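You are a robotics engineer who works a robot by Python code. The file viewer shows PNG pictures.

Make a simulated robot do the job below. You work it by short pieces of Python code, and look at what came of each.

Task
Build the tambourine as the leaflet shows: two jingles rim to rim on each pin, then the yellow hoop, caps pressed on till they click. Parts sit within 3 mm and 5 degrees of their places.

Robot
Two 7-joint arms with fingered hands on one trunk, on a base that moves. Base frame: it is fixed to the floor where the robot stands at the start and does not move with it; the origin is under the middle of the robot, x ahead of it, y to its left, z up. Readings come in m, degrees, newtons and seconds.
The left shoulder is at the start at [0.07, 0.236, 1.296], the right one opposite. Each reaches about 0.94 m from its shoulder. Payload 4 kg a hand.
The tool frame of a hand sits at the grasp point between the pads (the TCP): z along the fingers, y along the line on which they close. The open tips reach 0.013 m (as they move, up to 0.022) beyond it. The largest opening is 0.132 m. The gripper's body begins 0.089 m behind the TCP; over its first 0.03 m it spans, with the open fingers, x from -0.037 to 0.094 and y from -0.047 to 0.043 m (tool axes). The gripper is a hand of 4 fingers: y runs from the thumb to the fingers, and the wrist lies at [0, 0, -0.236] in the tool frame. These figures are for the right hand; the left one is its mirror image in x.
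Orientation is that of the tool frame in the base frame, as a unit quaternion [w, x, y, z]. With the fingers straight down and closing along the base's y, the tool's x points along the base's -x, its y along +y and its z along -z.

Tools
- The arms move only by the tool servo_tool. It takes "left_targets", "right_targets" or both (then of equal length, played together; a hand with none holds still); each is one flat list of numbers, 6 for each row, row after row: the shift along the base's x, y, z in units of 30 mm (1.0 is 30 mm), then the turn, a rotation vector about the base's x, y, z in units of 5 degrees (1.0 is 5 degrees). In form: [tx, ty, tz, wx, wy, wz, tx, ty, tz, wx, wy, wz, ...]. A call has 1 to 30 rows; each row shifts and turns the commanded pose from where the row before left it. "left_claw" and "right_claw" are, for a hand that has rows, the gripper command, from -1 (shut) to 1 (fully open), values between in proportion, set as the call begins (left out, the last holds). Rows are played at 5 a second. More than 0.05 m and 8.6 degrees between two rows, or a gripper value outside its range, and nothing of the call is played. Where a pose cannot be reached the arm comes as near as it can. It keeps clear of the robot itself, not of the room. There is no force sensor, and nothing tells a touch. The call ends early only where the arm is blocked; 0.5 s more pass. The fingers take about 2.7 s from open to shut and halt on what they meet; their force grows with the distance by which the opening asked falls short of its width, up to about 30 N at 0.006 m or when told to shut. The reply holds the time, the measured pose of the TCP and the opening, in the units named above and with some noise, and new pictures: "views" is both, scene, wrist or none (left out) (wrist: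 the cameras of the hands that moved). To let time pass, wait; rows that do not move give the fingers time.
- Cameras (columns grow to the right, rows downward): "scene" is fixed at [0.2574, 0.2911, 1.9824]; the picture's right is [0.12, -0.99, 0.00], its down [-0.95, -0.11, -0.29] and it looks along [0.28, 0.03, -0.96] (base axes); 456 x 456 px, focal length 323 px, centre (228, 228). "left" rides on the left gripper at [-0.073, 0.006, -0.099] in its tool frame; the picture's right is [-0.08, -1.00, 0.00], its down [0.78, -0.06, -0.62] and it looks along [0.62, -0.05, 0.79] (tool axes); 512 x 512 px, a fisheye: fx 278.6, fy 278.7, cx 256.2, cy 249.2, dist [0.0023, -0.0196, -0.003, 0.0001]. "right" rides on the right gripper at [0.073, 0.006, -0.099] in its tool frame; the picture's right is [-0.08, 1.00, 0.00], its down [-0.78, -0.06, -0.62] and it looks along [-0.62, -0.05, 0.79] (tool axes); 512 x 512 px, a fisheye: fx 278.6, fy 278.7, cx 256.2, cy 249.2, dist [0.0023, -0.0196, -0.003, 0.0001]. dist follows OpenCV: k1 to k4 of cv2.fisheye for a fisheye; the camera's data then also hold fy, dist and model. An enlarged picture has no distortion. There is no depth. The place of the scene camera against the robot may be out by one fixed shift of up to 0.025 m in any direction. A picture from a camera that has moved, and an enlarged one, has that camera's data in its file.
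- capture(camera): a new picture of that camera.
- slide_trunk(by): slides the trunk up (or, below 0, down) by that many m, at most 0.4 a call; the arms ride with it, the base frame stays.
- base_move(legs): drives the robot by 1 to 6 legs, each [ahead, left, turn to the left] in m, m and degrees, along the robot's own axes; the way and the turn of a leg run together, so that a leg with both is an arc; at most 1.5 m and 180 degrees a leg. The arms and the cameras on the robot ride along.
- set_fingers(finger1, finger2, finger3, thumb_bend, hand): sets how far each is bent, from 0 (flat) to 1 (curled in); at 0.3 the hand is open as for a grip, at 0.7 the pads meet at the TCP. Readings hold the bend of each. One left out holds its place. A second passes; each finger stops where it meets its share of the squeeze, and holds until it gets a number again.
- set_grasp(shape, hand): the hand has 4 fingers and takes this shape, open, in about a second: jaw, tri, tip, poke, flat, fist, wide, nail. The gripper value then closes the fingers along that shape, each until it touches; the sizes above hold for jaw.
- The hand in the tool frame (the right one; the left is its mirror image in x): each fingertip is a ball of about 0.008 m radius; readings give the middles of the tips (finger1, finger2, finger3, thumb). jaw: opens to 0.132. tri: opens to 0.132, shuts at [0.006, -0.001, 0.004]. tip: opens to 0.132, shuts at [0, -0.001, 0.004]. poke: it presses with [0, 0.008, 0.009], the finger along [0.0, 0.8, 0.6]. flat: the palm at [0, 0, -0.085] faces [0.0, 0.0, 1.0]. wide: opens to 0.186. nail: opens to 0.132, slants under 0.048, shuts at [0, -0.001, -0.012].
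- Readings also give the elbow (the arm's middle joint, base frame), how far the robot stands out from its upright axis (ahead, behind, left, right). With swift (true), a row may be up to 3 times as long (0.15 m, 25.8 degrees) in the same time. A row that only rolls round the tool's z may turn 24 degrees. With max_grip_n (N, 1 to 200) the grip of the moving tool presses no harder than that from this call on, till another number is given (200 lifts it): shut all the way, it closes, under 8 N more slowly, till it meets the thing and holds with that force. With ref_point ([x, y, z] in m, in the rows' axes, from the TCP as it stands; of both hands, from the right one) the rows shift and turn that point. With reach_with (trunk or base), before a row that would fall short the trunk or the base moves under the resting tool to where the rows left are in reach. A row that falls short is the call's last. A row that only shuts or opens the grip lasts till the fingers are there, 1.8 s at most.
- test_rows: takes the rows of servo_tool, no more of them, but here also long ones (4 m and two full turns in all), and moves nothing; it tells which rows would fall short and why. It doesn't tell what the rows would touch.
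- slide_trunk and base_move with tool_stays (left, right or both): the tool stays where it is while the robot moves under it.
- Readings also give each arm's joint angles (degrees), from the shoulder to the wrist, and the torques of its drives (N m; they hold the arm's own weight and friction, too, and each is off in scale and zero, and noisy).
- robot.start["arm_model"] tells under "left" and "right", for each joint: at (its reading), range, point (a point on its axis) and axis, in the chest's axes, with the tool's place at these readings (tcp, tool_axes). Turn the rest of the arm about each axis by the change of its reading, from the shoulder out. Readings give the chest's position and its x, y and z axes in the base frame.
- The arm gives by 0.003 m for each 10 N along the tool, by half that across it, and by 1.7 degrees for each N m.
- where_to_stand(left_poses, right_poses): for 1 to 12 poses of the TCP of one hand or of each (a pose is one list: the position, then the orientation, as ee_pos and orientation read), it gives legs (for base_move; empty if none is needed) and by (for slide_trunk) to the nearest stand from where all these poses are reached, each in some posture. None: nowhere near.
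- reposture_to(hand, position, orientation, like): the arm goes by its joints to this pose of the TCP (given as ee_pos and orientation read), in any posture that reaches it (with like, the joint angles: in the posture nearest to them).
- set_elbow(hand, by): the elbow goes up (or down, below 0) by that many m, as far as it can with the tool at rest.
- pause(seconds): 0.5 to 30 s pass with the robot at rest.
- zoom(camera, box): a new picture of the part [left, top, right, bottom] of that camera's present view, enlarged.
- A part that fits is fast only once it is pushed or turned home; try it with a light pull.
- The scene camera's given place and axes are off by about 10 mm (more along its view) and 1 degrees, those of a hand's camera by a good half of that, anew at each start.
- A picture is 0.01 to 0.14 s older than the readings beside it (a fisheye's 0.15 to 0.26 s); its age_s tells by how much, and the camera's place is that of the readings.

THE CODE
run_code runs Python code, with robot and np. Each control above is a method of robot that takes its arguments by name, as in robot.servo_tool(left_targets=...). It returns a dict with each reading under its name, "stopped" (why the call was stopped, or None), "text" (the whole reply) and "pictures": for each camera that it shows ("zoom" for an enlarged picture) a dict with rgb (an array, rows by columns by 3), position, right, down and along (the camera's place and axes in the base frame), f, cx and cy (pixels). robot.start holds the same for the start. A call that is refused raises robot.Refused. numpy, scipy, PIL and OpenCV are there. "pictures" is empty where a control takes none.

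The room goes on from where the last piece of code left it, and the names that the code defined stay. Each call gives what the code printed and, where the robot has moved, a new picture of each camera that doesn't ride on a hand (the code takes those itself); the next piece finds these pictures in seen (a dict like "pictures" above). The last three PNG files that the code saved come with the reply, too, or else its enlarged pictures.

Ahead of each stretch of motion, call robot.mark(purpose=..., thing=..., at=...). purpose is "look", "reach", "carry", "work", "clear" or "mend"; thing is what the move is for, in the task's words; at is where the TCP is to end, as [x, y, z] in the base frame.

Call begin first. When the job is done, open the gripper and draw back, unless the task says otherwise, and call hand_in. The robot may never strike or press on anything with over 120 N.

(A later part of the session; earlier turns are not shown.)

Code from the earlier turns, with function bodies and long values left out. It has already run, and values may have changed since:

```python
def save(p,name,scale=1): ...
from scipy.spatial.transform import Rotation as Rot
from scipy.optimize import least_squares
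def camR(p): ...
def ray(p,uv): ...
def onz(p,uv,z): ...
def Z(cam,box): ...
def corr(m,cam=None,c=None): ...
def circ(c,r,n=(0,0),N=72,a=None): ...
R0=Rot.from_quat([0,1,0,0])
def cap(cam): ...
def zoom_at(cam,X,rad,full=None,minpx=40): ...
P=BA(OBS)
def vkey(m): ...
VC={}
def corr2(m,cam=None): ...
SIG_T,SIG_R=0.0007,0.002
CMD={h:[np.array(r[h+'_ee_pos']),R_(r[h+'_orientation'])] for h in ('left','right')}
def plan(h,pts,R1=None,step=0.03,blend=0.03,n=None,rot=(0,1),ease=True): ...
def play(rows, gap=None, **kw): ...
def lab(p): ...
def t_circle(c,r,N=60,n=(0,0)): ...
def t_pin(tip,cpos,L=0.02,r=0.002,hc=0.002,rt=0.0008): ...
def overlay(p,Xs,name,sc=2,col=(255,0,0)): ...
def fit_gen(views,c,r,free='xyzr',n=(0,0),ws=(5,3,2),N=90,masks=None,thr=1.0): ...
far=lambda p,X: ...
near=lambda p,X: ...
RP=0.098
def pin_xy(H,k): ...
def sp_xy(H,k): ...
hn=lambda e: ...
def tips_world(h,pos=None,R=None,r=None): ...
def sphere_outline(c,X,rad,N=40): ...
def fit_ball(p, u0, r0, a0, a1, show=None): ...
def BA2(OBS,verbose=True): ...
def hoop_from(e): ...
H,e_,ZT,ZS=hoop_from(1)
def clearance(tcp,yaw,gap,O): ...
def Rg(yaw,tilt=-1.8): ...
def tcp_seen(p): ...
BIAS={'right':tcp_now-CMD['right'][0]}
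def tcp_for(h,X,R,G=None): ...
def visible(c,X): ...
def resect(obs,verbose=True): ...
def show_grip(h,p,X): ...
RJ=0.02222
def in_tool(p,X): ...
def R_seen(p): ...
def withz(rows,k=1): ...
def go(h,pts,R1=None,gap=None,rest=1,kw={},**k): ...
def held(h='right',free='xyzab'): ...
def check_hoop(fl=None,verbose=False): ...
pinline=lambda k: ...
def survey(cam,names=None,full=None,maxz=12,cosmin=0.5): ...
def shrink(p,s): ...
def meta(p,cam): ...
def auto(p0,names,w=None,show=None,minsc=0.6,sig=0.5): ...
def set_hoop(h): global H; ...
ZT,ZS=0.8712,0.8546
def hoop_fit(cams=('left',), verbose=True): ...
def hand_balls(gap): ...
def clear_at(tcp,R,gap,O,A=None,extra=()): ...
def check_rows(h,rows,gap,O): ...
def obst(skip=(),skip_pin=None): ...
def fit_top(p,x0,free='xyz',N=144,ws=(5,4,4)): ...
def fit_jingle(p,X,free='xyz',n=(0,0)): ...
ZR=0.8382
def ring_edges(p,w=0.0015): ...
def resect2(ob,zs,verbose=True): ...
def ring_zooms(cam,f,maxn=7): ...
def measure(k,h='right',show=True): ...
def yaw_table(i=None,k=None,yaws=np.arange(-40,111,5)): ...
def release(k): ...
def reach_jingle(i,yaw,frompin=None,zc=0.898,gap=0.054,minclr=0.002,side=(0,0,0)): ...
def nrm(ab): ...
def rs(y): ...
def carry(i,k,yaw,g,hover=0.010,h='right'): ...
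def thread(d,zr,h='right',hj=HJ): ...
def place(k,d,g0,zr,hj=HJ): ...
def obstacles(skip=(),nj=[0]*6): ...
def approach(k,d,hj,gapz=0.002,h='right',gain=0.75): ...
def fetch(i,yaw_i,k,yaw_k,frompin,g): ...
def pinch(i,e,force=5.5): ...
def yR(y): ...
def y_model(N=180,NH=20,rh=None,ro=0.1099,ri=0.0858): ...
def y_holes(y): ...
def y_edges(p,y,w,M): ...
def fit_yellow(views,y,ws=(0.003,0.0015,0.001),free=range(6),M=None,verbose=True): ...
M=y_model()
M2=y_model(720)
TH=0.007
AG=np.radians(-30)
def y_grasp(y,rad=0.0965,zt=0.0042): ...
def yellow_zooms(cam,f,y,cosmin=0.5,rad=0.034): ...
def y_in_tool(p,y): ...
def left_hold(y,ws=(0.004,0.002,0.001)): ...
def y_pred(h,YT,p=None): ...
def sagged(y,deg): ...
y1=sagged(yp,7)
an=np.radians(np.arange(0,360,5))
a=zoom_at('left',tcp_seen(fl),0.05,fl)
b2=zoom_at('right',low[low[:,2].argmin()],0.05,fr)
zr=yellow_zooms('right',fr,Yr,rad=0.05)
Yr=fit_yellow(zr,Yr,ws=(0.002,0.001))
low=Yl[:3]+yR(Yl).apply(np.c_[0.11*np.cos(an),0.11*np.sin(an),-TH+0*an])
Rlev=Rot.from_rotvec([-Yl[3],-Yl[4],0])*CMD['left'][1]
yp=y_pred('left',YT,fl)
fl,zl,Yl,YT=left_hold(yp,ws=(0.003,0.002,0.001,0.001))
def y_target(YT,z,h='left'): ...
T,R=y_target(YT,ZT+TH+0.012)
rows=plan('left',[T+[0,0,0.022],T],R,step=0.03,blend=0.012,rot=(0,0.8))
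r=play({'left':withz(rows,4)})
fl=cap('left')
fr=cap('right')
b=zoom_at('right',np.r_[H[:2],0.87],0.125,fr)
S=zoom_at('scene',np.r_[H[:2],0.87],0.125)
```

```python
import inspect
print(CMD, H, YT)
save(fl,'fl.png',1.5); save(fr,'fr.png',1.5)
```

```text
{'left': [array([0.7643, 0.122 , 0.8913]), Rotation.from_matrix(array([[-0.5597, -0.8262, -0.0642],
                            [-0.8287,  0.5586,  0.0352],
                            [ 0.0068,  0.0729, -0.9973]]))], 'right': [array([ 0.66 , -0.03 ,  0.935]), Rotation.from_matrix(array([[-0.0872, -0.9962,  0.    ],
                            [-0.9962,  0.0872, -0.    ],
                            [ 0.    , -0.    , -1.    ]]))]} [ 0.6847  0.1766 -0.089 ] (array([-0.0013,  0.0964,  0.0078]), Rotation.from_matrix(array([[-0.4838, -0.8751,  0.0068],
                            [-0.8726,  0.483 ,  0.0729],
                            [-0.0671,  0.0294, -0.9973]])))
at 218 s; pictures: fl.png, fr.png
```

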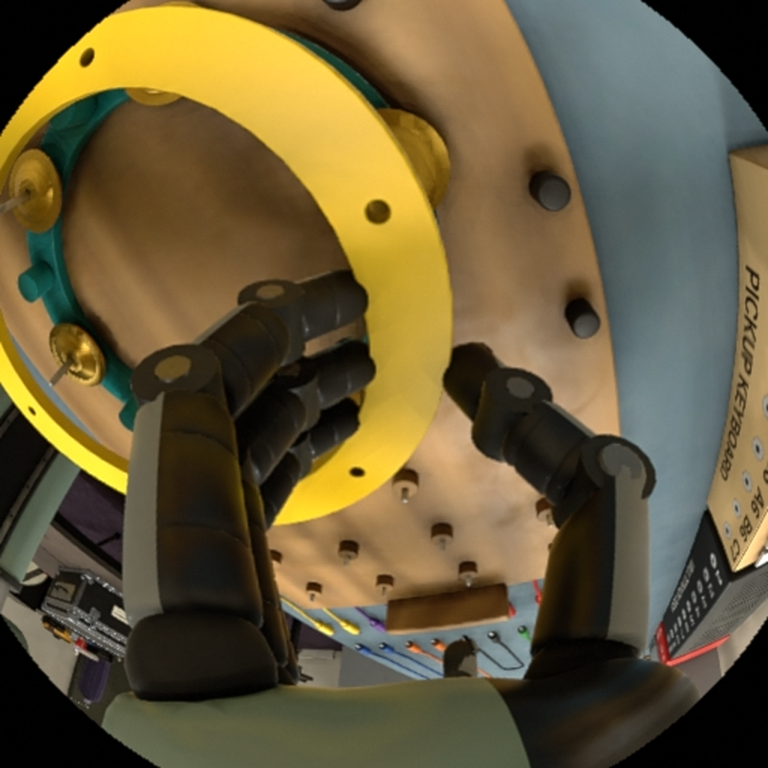

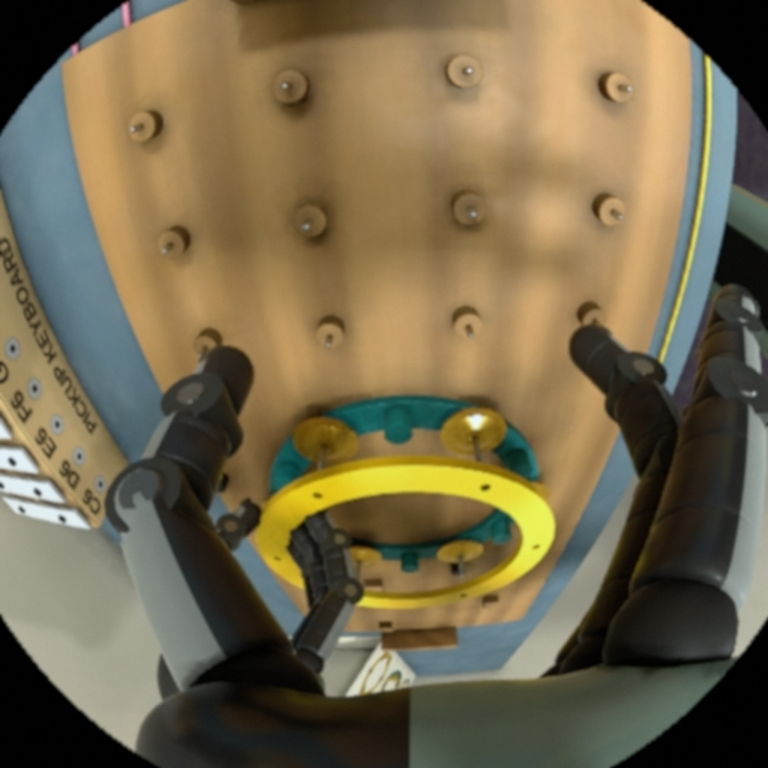

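```python
fr=cap('right'); fl=cap('left')
ob,zs=survey('right',full=fr); resect2(ob,zs+ring_zooms('right',fr))
y0=y_pred('left',YT,fl); print('pred',y0[:3],np.degrees(y0[3:]))
zr=yellow_zooms('right',fr,y0,rad=0.05)
yr=fit_yellow(zr,y0)
f_,zl,yl,YTn=left_hold(y0,ws=(0.003,0.002,0.001,0.001))
PINS=np.array([pin_xy(H,k) for k in range(6)])
print('right: hole-pin',np.round((y_holes(yr)[:,:2]-PINS)*1000,1).tolist())
print('left: hole-pin',np.round((y_holes(yl)[:,:2]-PINS)*1000,1).tolist())
print(np.degrees(H[2]))
```

```text
view [ 1.4  0.7 -1.6  0.5 -0.7  0.2] {'s0_1': 2.6, 'p0_1': 4.5, 's4_1': 1.3, 'p1_1': 9.6} edges 95 0.5
pred [0.6839 0.1775 0.89  ] [ 0.1269  0.0593 -4.9372]
yellow [0.685  0.1748 0.8917] deg [ 0.36 -0.   -5.55] edges {-2: 525, -1: 532, 0: 80, 1: 74, 2: 80, 3: 0, 4: 87, 5: 100} med 0.61
yellow [0.6848 0.1778 0.8902] deg [ 0.46  0.14 -5.39] edges {-2: 219, -1: 190, 0: 0, 1: 29, 2: 24, 3: 20, 4: 20, 5: 20} med 0.62
  gripped stretch in tool [ 0.5 -2.2  4.4] hoop vs tool deg [ 3.92 -0.67  1.49]
right: hole-pin [[-0.3, -1.4], [-0.4, -2.2], [0.2, -2.6], [0.9, -2.3], [1.0, -1.5], [0.4, -1.1]]
left: hole-pin [[-0.3, 1.4], [-0.3, 0.9], [0.1, 0.6], [0.6, 0.8], [0.6, 1.3], [0.2, 1.6]]
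-5.098307996878597
at 218 s; pictures: 1025_zoom.png, 1026_zoom.png, 1027_zoom.png
```

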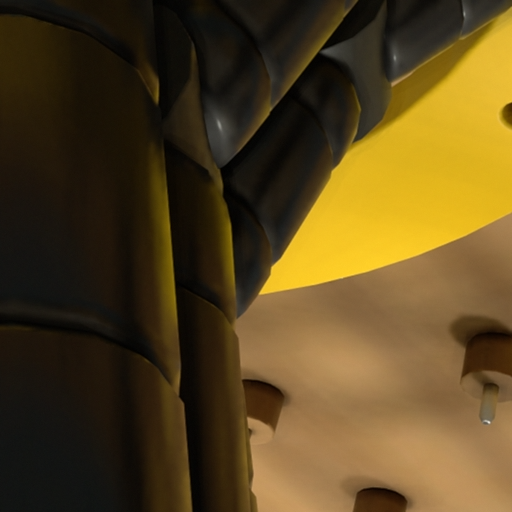

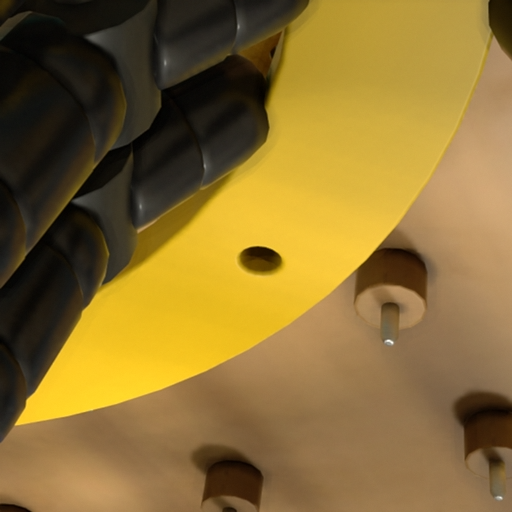

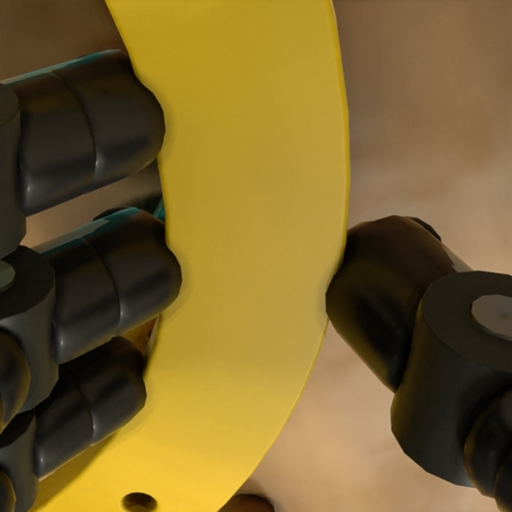

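```python
pr=Z('right',[160,250,380,420+50-0][:2]+[380,470]); pr['cam']='right'
def teal_pts():
    L=[]
    for k in range(6):
        L+=[circ(np.r_[sp_xy(H,k),ZS],0.0075,N=24),np.array([np.r_[pin_xy(H,k),z] for z in np.arange(0.852,0.8713,0.002)])]
    return L
overlay(pr,teal_pts()+[M[0][::2]@yR(yr).as_matrix().T+yr[:3]],'a.png',2)
pl=Z('left',[0,90,200,290]); pl['cam']='left'
overlay(pl,teal_pts(),'b.png',2)
```

```text
at 218 s; pictures: a.png, b.png
```

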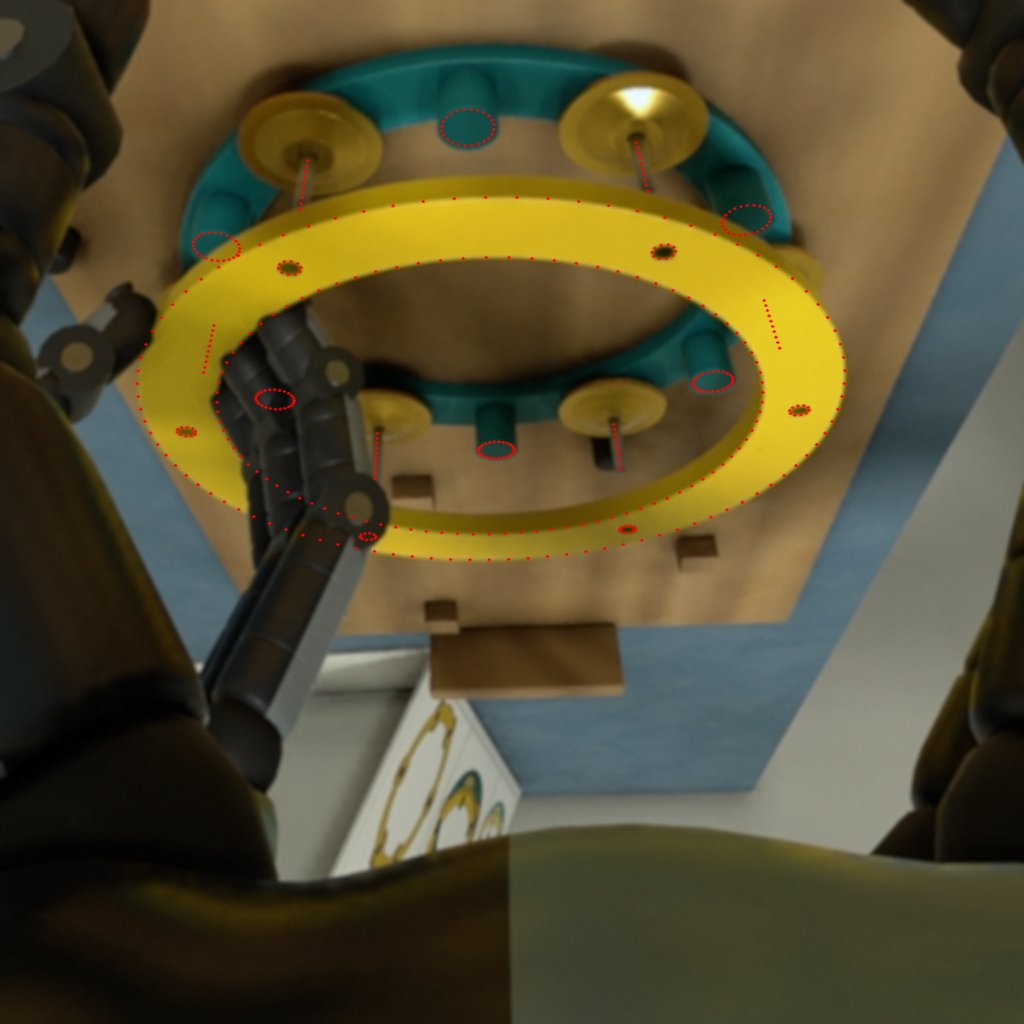

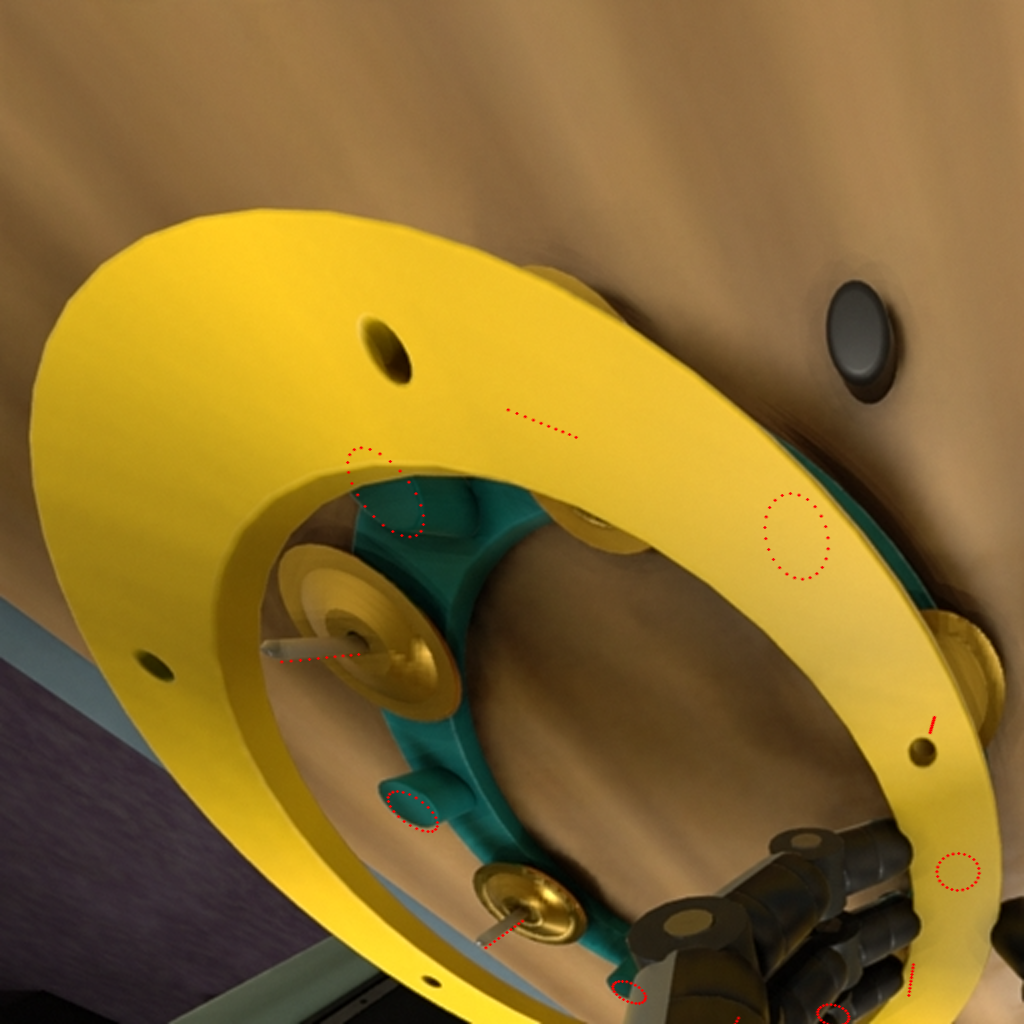

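```python
ob_l,zs_l=survey('left',names=['p4_1','p5_1','s4_1','s5_1','s0_1'],full=fl,cosmin=0.3)
zl_extra=[zoom_at('left',np.r_[H[:2]+RP*np.array([np.cos(a),np.sin(a)]),ZR],0.03,fl) for a in H[2]+np.radians([60,90,120,150,180,210,-30,30])]
resect2(ob_l,zs_l+zl_extra)
yl=fit_yellow(zl,yl,ws=(0.003,0.002,0.001,0.001))
print('left: hole-pin',np.round((y_holes(yl)[:,:2]-PINS)*1000,1).tolist())
ob_r,zs_r=survey('right',names=['p3_1','p4_1','s0_1','s3_1','s4_1'],full=fr,cosmin=0.3)
resect2(ob_r,zs_r+ring_zooms('right',fr))
yr=fit_yellow(zr,yr)
print('right: hole-pin',np.round((y_holes(yr)[:,:2]-PINS)*1000,1).tolist())
yb=fit_yellow(zr+zl,yr)
print('both: hole-pin',np.round((y_holes(yb)[:,:2]-PINS)*1000,1).tolist())
S=cap('scene'); zsn=yellow_zooms('scene',S,yb,rad=0.05)
ys=fit_yellow(zsn,yb,free=[0,1,5])
print('scene: hole-pin',np.round((y_holes(ys)[:,:2]-PINS)*1000,1).tolist())
overlay(pl,teal_pts(),'b.png',2)
ps=zoom_at('scene',yb[:3],0.125,S); overlay(ps,teal_pts()+[M[0][::2]@yR(yb).as_matrix().T+yb[:3]],'a.png',2)
```

```text
view [-2.2  1.3  2.5 -0.3 -1.7  0.4] {'p5_1': 0.6} edges 37 0.2
yellow [0.6844 0.1756 0.8908] deg [ 0.33  0.22 -5.24] edges {-2: 219, -1: 190, 0: 0, 1: 29, 2: 24, 3: 20, 4: 20, 5: 20} med 0.63
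left: hole-pin [[-0.5, -0.9], [-0.5, -1.2], [-0.3, -1.3], [-0.1, -1.2], [-0.0, -1.0], [-0.3, -0.8]]
  view [ 2.4 -0.  -1.2  0.4 -0.9 -0.2] {'s0_1': 1.9, 's4_1': 2.1, 'p4_1': 2.3, 's3_1': 0.5} edges 93 0.5
yellow [0.6849 0.1747 0.8917] deg [ 0.42 -0.04 -5.53] edges {-2: 525, -1: 532, 0: 80, 1: 74, 2: 80, 3: 0, 4: 87, 5: 100} med 0.61
right: hole-pin [[-0.4, -1.5], [-0.4, -2.3], [0.2, -2.7], [0.8, -2.4], [0.9, -1.7], [0.3, -1.2]]
yellow [0.6849 0.1749 0.8916] deg [ 0.45 -0.06 -5.53] edges {-2: 745, -1: 706, 0: 80, 1: 95, 2: 89, 3: 20, 4: 107, 5: 120} med 0.75
both: hole-pin [[-0.4, -1.4], [-0.4, -2.1], [0.2, -2.5], [0.8, -2.2], [0.9, -1.5], [0.3, -1.1]]
yellow [0.6849 0.1779 0.8916] deg [ 0.45 -0.06 -5.51] edges {-2: 288, -1: 257, 0: 60, 1: 63, 2: 0, 3: 0, 4: 0, 5: 60} med 1.31
scene: hole-pin [[-0.3, 1.7], [-0.4, 1.0], [0.2, 0.6], [0.8, 0.9], [0.9, 1.6], [0.3, 2.0]]
at 218 s; pictures: b.png, a.png
```

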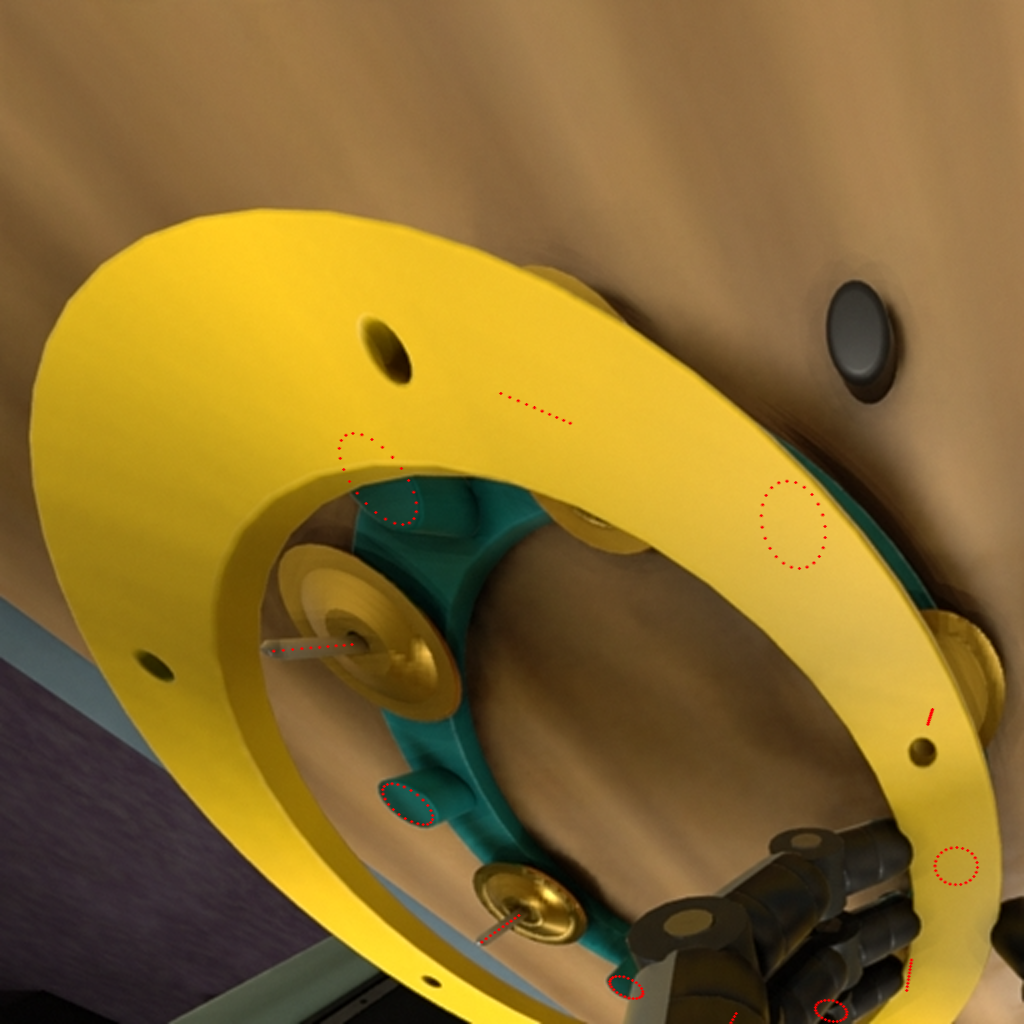

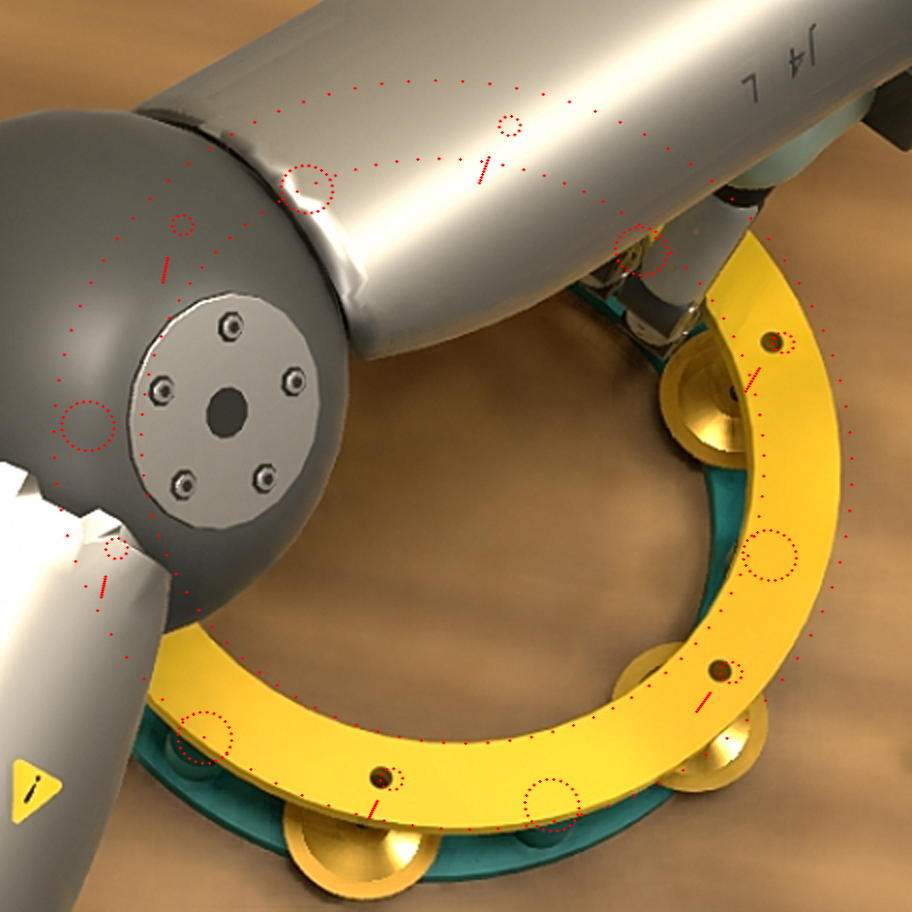

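```python
def bundle(zy,zt,obs,y,H0,sig={'scene':(0.0003,0.0003)},ws=(0.002,0.001),verbose=True):
    # zy: zooms on yellow; zt: zooms on teal; obs: point observations. Updates VC and H, returns y
    keys=sorted({vkey(meta(p,p['cam'])) for p in zy+zt},key=str); cams={vkey(meta(p,p['cam'])):p['cam'] for p in zy+zt}
    C0={}
    for p in zy+zt: C0[vkey(meta(p,p['cam']))]=corr(meta(p,p['cam']))
    Mo=y_model(); y=np.array(y,float); set_hoop(H0)
    for w in ws:
        EY={k:[] for k in keys}; ET={k:[] for k in keys}; EO={k:[] for k in keys}
        for p in zy:
            k=vkey(meta(p,p['cam'])); Rc=camR(corr2(p))
            EY[k]+=[(e[0],e[2]@Rc,e[3]) for e in y_edges(p,y,w,Mo)]
        Rh=Rot.from_euler('z',H[2])
        for p in zt:
            k=vkey(meta(p,p['cam']))
            ET[k]+=[(Rh.inv().apply(e[0]-np.r_[H[:2],0]),e[1],e[2]/np.linalg.norm(e[2])) for e in ring_edges(p,w*1.2)]
        for o in obs:
            k=vkey(o[0]); EO[k].append((Rh.inv().apply(P[o[1]]-np.r_[H[:2],0]),ray(o[0],o[2])[0]@camR(o[0]),o[1]))
        A={k:[np.array([e[i] for e in EY[k]]) for i in range(3)] for k in keys}; B={k:[np.array([e[i] for e in ET[k]]) for i in range(3)] for k in keys}
        def f(x):
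            yy=x[:6]; hh=x[6:9]; Rh=Rot.from_euler('z',hh[2]); out=[]
            for j,k in enumerate(keys):
                v=x[9+6*j:15+6*j]; R=Rot.from_rotvec(v[:3]).as_matrix()@camR(C0[k]); p0=C0[k]['position']+v[3:]
                rob=lambda e:e/(1+e**2/4)**0.35
                if len(EY[k]):
                    I,N_,Sg=A[k]; q=(yy[:3]+yR(yy).apply(Mo[0][I])-p0)@R; out.append(rob(np.sum(q*N_,1)/Sg)/np.sqrt(max(1,len(I)/60)))
                if len(ET[k]):
                    X,D_,N_=B[k]; q=(Rh.apply(X)+np.r_[hh[:2],0]-p0)@R; out.append(rob(np.sum((q-D_*np.linalg.norm(q,axis=1)[:,None])*N_,1)/0.0002)/np.sqrt(max(1,len(X)/15)))
                for X,d,n in EO[k]:
                    q=(Rh.apply(X)+np.r_[hh[:2],0]-p0)@R; e=(q-d*np.linalg.norm(q))/0.0002; out.append(e/(1+e@e/4)**0.35)
                sr,st=sig.get(cams[k],(SIG_R,SIG_T)); out.append(v/np.r_[[sr]*3,[st]*3])
            return np.concatenate(out)
        s=least_squares(f,np.r_[y,H,np.concatenate([VC.get(k,np.zeros(6)) for k in keys])],x_scale=0.001)
        y=s.x[:6]; set_hoop(s.x[6:9])
        for j,k in enumerate(keys): VC[k]=s.x[9+6*j:15+6*j]
    Cv=np.linalg.inv(s.jac.T@s.jac); sd=[np.sqrt(Cv[i,i]+Cv[j,j]-2*Cv[i,j]) for i,j in ((0,6),(1,7),(5,8))]
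    if verbose:
        print('y',y[:3],np.round(np.degrees(y[3:]),2),'H',H[:2],np.degrees(H[2]).round(2),'rel',np.round((y[:2]-H[:2])*1000,2),np.degrees(y[5]-H[2]).round(2),'sd',np.round(np.array(sd)*1000,2))
        for k in keys: print(' ',cams[k],np.round(VC[k]*1000,1),len(EY[k]),len(ET[k]),[e[2] for e in EO[k]])
        print('hole-pin',np.round((y_holes(y)[:,:2]-np.array([pin_xy(H,k) for k in range(6)]))*1000,1).tolist())
    return y
H_old=H.copy()
zt_s=[zoom_at('scene',np.r_[H[:2]+RP*np.array([np.cos(a),np.sin(a)]),ZR],0.04,S) for a in H[2]+np.radians([150,180,210,240,270,300])]
zt_r=zs_r+ring_zooms('right',fr)
yb=bundle(zr+zl+zsn,zt_s+zt_r+zs_l+zl_extra,ob_l+ob_r,yb,H,ws=(0.0035,0.002,0.001))
overlay(pl,teal_pts(),'b.png',2)
overlay(ps,teal_pts()+[circ(np.r_[pin_xy(H,k),0.846],RJ,N=40) for k in range(6)]+[M[0][::2]@yR(yb).as_matrix().T+yb[:3]],'a.png',2)
overlay(pr,teal_pts()+[M[0][::2]@yR(yb).as_matrix().T+yb[:3]],'c.png',2)
```

```text
y [0.6848 0.1774 0.8915] [ 0.48  0.12 -5.48] H [0.6844 0.1792] -5.05 rel [ 0.41 -1.79] -0.43 sd [0.1  0.13 1.38]
  left [ 0.2  0.1 -1.4 -0.  -0.5  1.3] 523 121 ['p5_1']
  right [ 3.4  2.6 -0.5  0.8  1.6 -0.5] 1478 171 ['s0_1', 's4_1', 'p4_1', 's3_1']
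  scene [-0.3  0.  -0.1 -0.1 -0.2  0.2] 729 0 []
hole-pin [[-0.2, -1.4], [-0.3, -2.1], [0.3, -2.5], [1.0, -2.2], [1.1, -1.5], [0.5, -1.1]]
at 218 s; pictures: b.png, a.png, c.png
```

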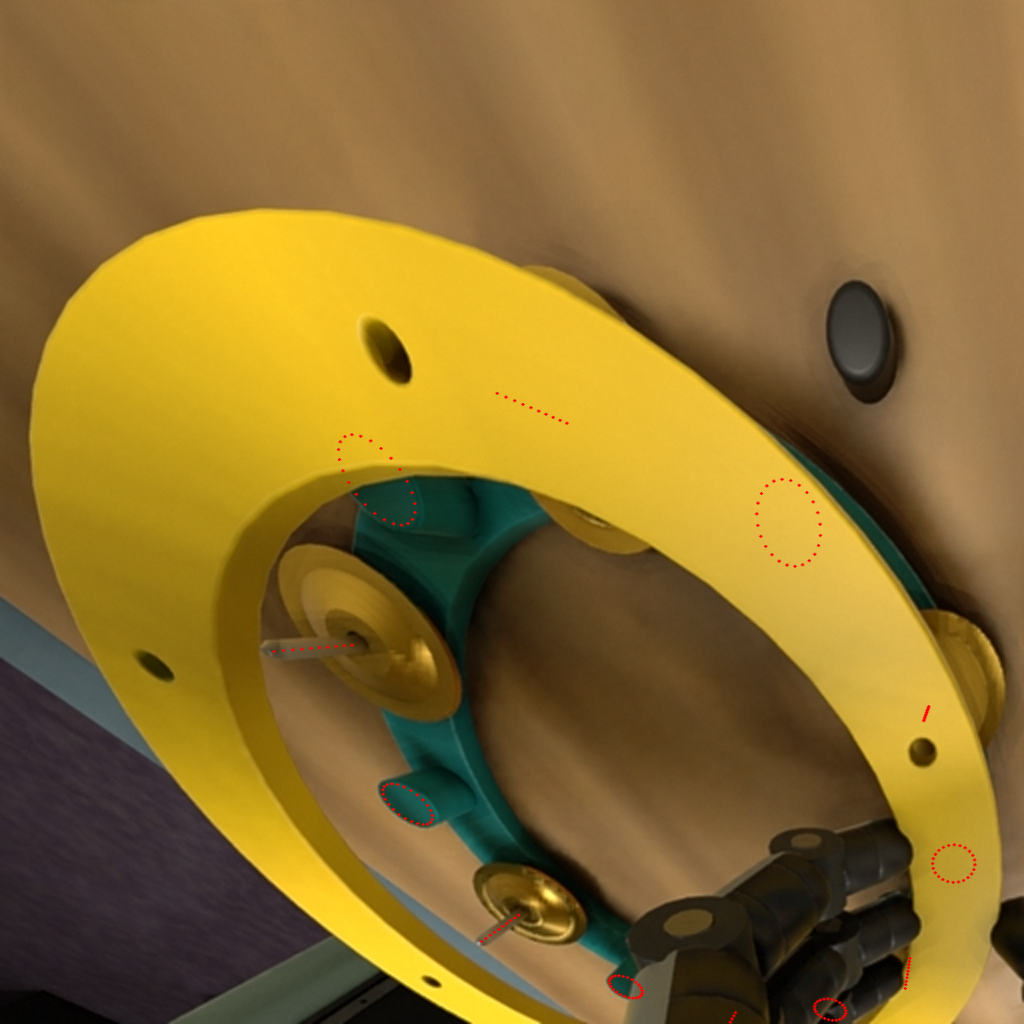

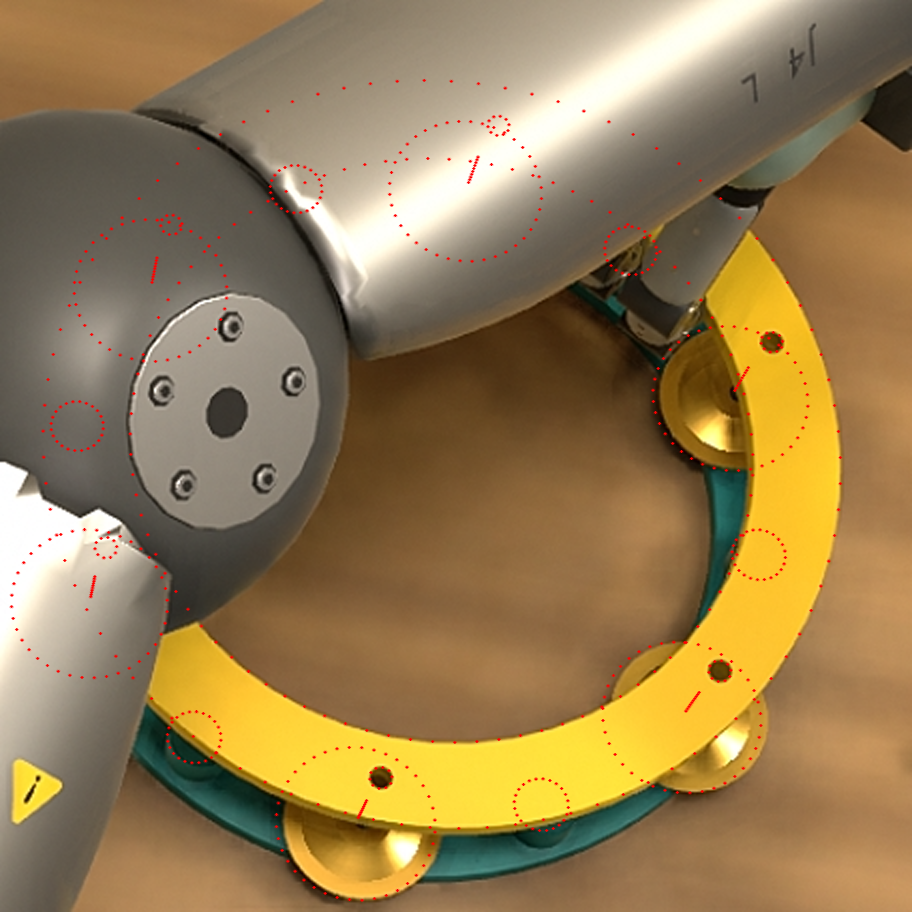

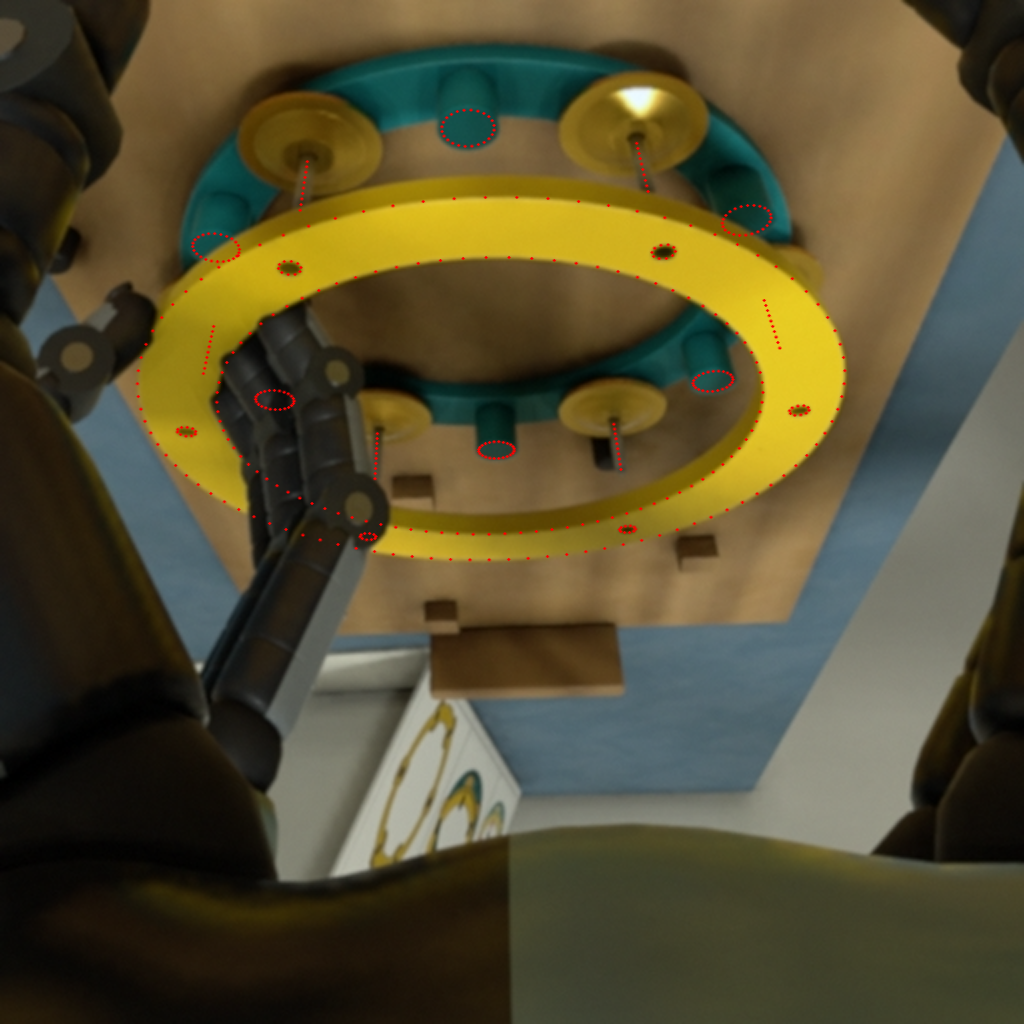

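```python
def y_move(y,d,rv_deg):
    # shift the held hoop's centre by d and turn it about its centre
    dR=Rot.from_rotvec(np.radians(rv_deg)); p0,R=CMD['left']
    return y[:3]+np.array(d)+dR.apply(p0-y[:3]), dR*R
T,R=y_move(yb,[-0.0003,0.0012,-0.0105],[-0.3,-0.05,0.3])
robot.mark(purpose='carry',thing='yellow hoop',at=[float(x) for x in T])
r=go('left',[T],R,n=4,rest=4)
def measure_both(y):
    global fl,fr,S,zr,zl,zsn
    fl=cap('left'); fr=cap('right'); S=cap('scene')
    ob_l,zs_l=survey('left',names=['p4_1','p5_1','s4_1','s5_1','s0_1'],full=fl,cosmin=0.3)
    ex=[zoom_at('left',np.r_[H[:2]+RP*np.array([np.cos(a),np.sin(a)]),ZR],0.03,fl) for a in H[2]+np.radians([60,90,120,150,180,210,-30,30])]
    ob_r,zs_r=survey('right',names=['p3_1','p4_1','s0_1','s3_1','s4_1'],full=fr,cosmin=0.3)
    zr=yellow_zooms('right',fr,y,rad=0.05); zl=yellow_zooms('left',fl,y); zsn=yellow_zooms('scene',S,y,rad=0.05)
    y=fit_yellow(zr+zl,y,ws=(0.003,0.002))
    return bundle(zr+zl+zsn,zs_r+ring_zooms('right',fr)+zs_l+ex,ob_l+ob_r,y,H,ws=(0.003,0.002,0.001))
y1=yb.copy(); y1[:3]+=[-0.0003,0.0012,-0.0105]; y1[3:]+=np.radians([-0.3,-0.05,0.3])
yb=measure_both(y1)
pr=Z('right',[160,250,380,470]); pr['cam']='right'
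overlay(pr,teal_pts()+[M[0][::2]@yR(yb).as_matrix().T+yb[:3]],'c.png',2)
pl=Z('left',[0,60,300,360]); pl['cam']='left'; overlay(pl,teal_pts(),'b.png',2)
pc=zoom_at('left',y_holes(yb)[2],0.008,fl); overlay(pc,[circ(np.r_[pin_xy(H,2),ZT],0.0008,N=12)],'a.png',1)
```

```text
left t=219.5 cmd [0.7643 0.1237 0.8811] read-cmd mm [-0.4  0.7  0.8] deg [0.46 0.11 0.1 ] gap 0.0216 stopped None
yellow [0.6831 0.1777 0.8806] deg [ 0.17 -0.14 -5.  ] edges {-2: 679, -1: 646, 0: 67, 1: 88, 2: 94, 3: 25, 4: 80, 5: 111} med 0.8
y [0.6843 0.1782 0.8809] [ 0.29  0.05 -5.04] H [0.685  0.1772] -5.25 rel [-0.71  0.96] 0.2 sd [0.11 0.15 9.39]
  left [ 0.9 -0.4 -1.  -0.6  0.1  1.6] 537 81 ['p5_1']
  right [ 2.2  2.9 -1.3  1.3  0.2 -0.3] 1451 157 []
  scene [-0.1 -0.  -0.1 -0.1 -0.1  0.2] 745 0 []
hole-pin [[-0.4, 0.8], [-0.4, 1.1], [-0.7, 1.3], [-1.0, 1.2], [-1.0, 0.8], [-0.7, 0.6]]
at 220 s; pictures: scene, c.png, b.png, a.png
```

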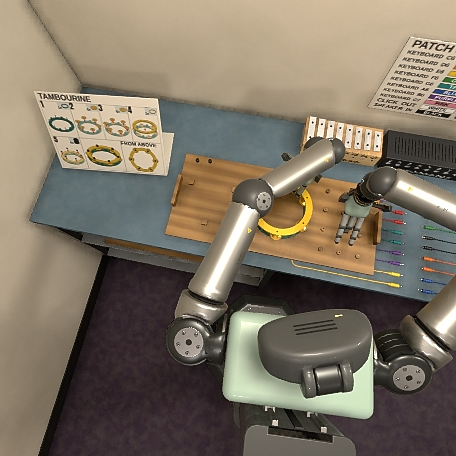

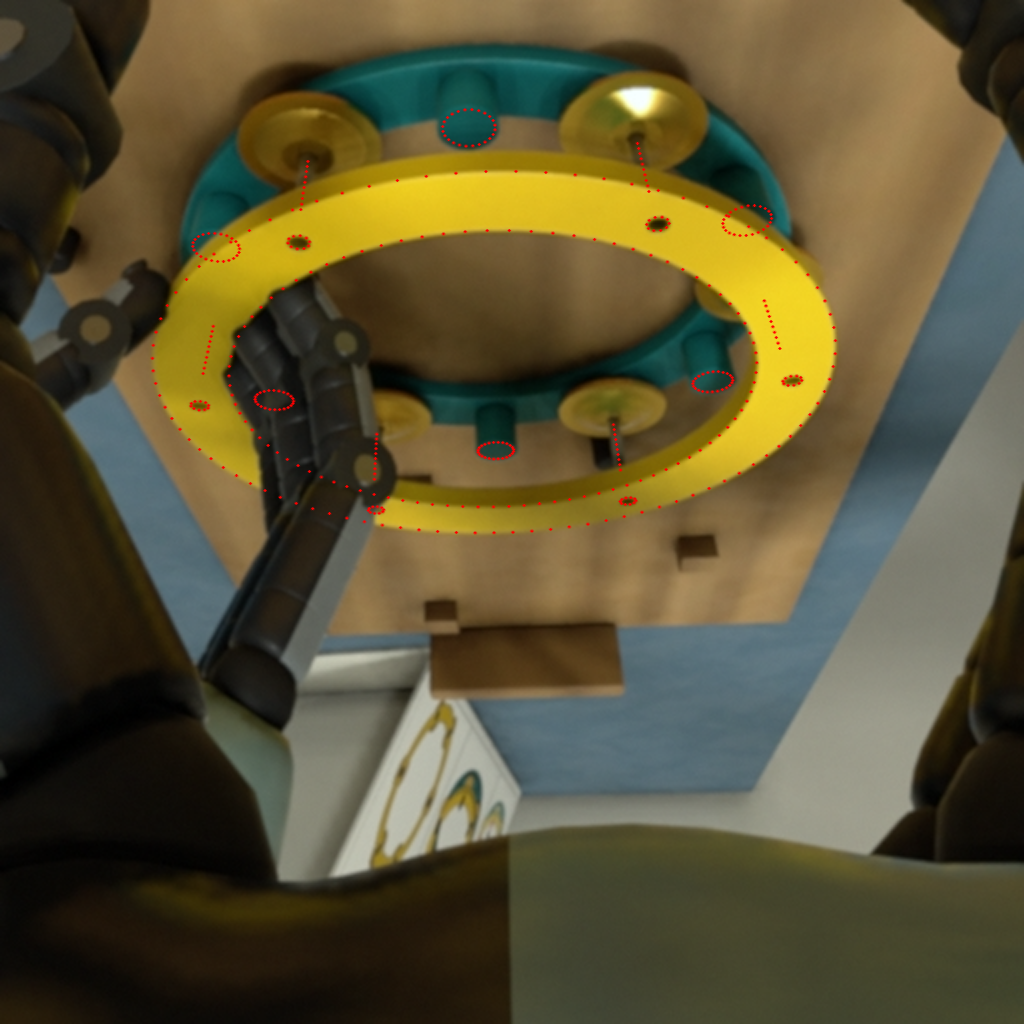

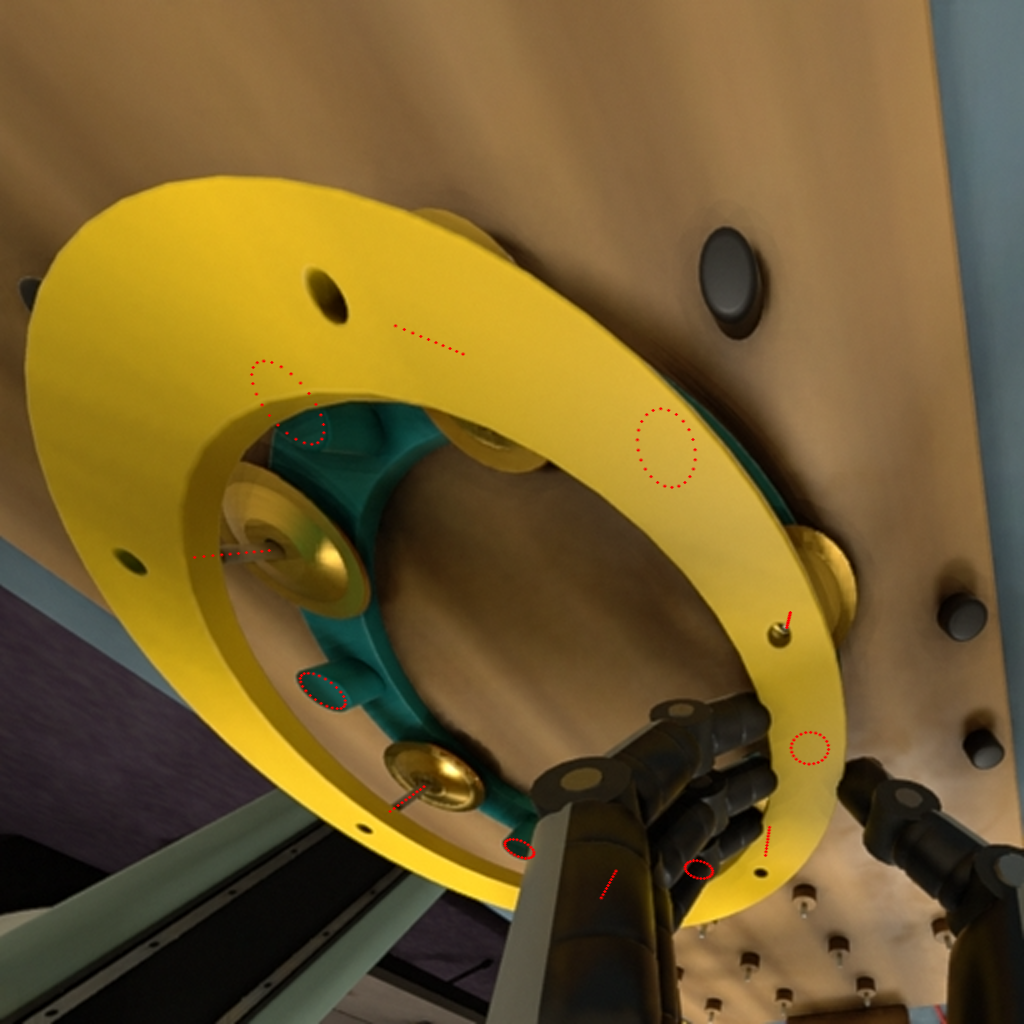

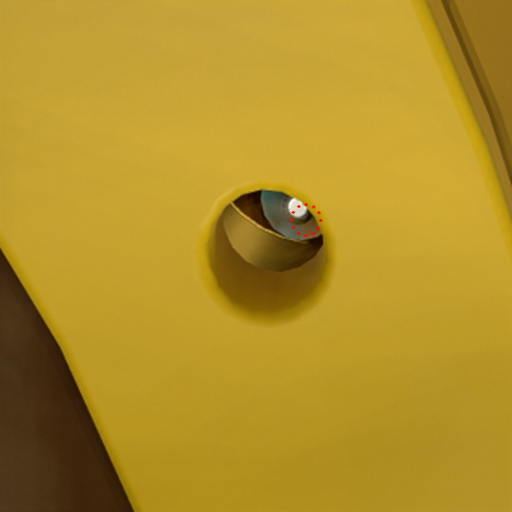

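```python
Xc=onz(corr2(pc),[297.5,208.5],ZT); print(np.round((y_holes(yb)[2][:2]-np.ravel(Xc)[:2])*1000,2))
ob_l,zs_l=survey('left',names=['p5_1','s4_1','s5_1'],full=fl,cosmin=0.3)
ob_r,zs_r=survey('right',names=['p4_1','s0_1','s3_1','s4_1'],full=fr,cosmin=0.3)
print([o[1] for o in ob_l+ob_r])
ex=[zoom_at('left',np.r_[H[:2]+RP*np.array([np.cos(a),np.sin(a)]),ZR],0.03,fl) for a in H[2]+np.radians([60,90,120,150,180,210,-30,30])]
obc=[(meta(pc,'left'),'p2_1',np.array([297.5,208.5]),0.5)]*3
yb=bundle(zr+zl+zsn,zs_r+ring_zooms('right',fr)+zs_l+ex,[o for o in ob_l if o[1][0]=='s']+[o for o in ob_r if o[1][0]=='s']+obc,yb,H,ws=(0.002,0.001))
overlay(pl,teal_pts(),'b.png',2); overlay(pr,teal_pts()+[M[0][::2]@yR(yb).as_matrix().T+yb[:3]],'c.png',2)
```

```text
[-0.57  0.55]
['s4_1', 'p5_1', 's0_1', 's4_1', 'p4_1', 's3_1']
y [0.6842 0.1782 0.881 ] [ 0.31  0.04 -5.04] H [0.6849 0.1775] -5.04 rel [-0.69  0.71] -0.0 sd [0.08 0.1  1.11]
  left [ 1.5 -0.6 -1.2 -0.6  0.1  1.7] 537 110 ['s4_1', 'p2_1', 'p2_1', 'p2_1']
  right [ 2.6  2.8 -1.   1.3  0.2 -0.3] 1451 171 ['s0_1', 's4_1', 's3_1']
  scene [-0.1 -0.  -0.1 -0.1 -0.   0.2] 745 0 []
hole-pin [[-0.7, 0.7], [-0.7, 0.7], [-0.7, 0.7], [-0.7, 0.7], [-0.7, 0.7], [-0.7, 0.7]]
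at 220 s; pictures: b.png, c.png
```

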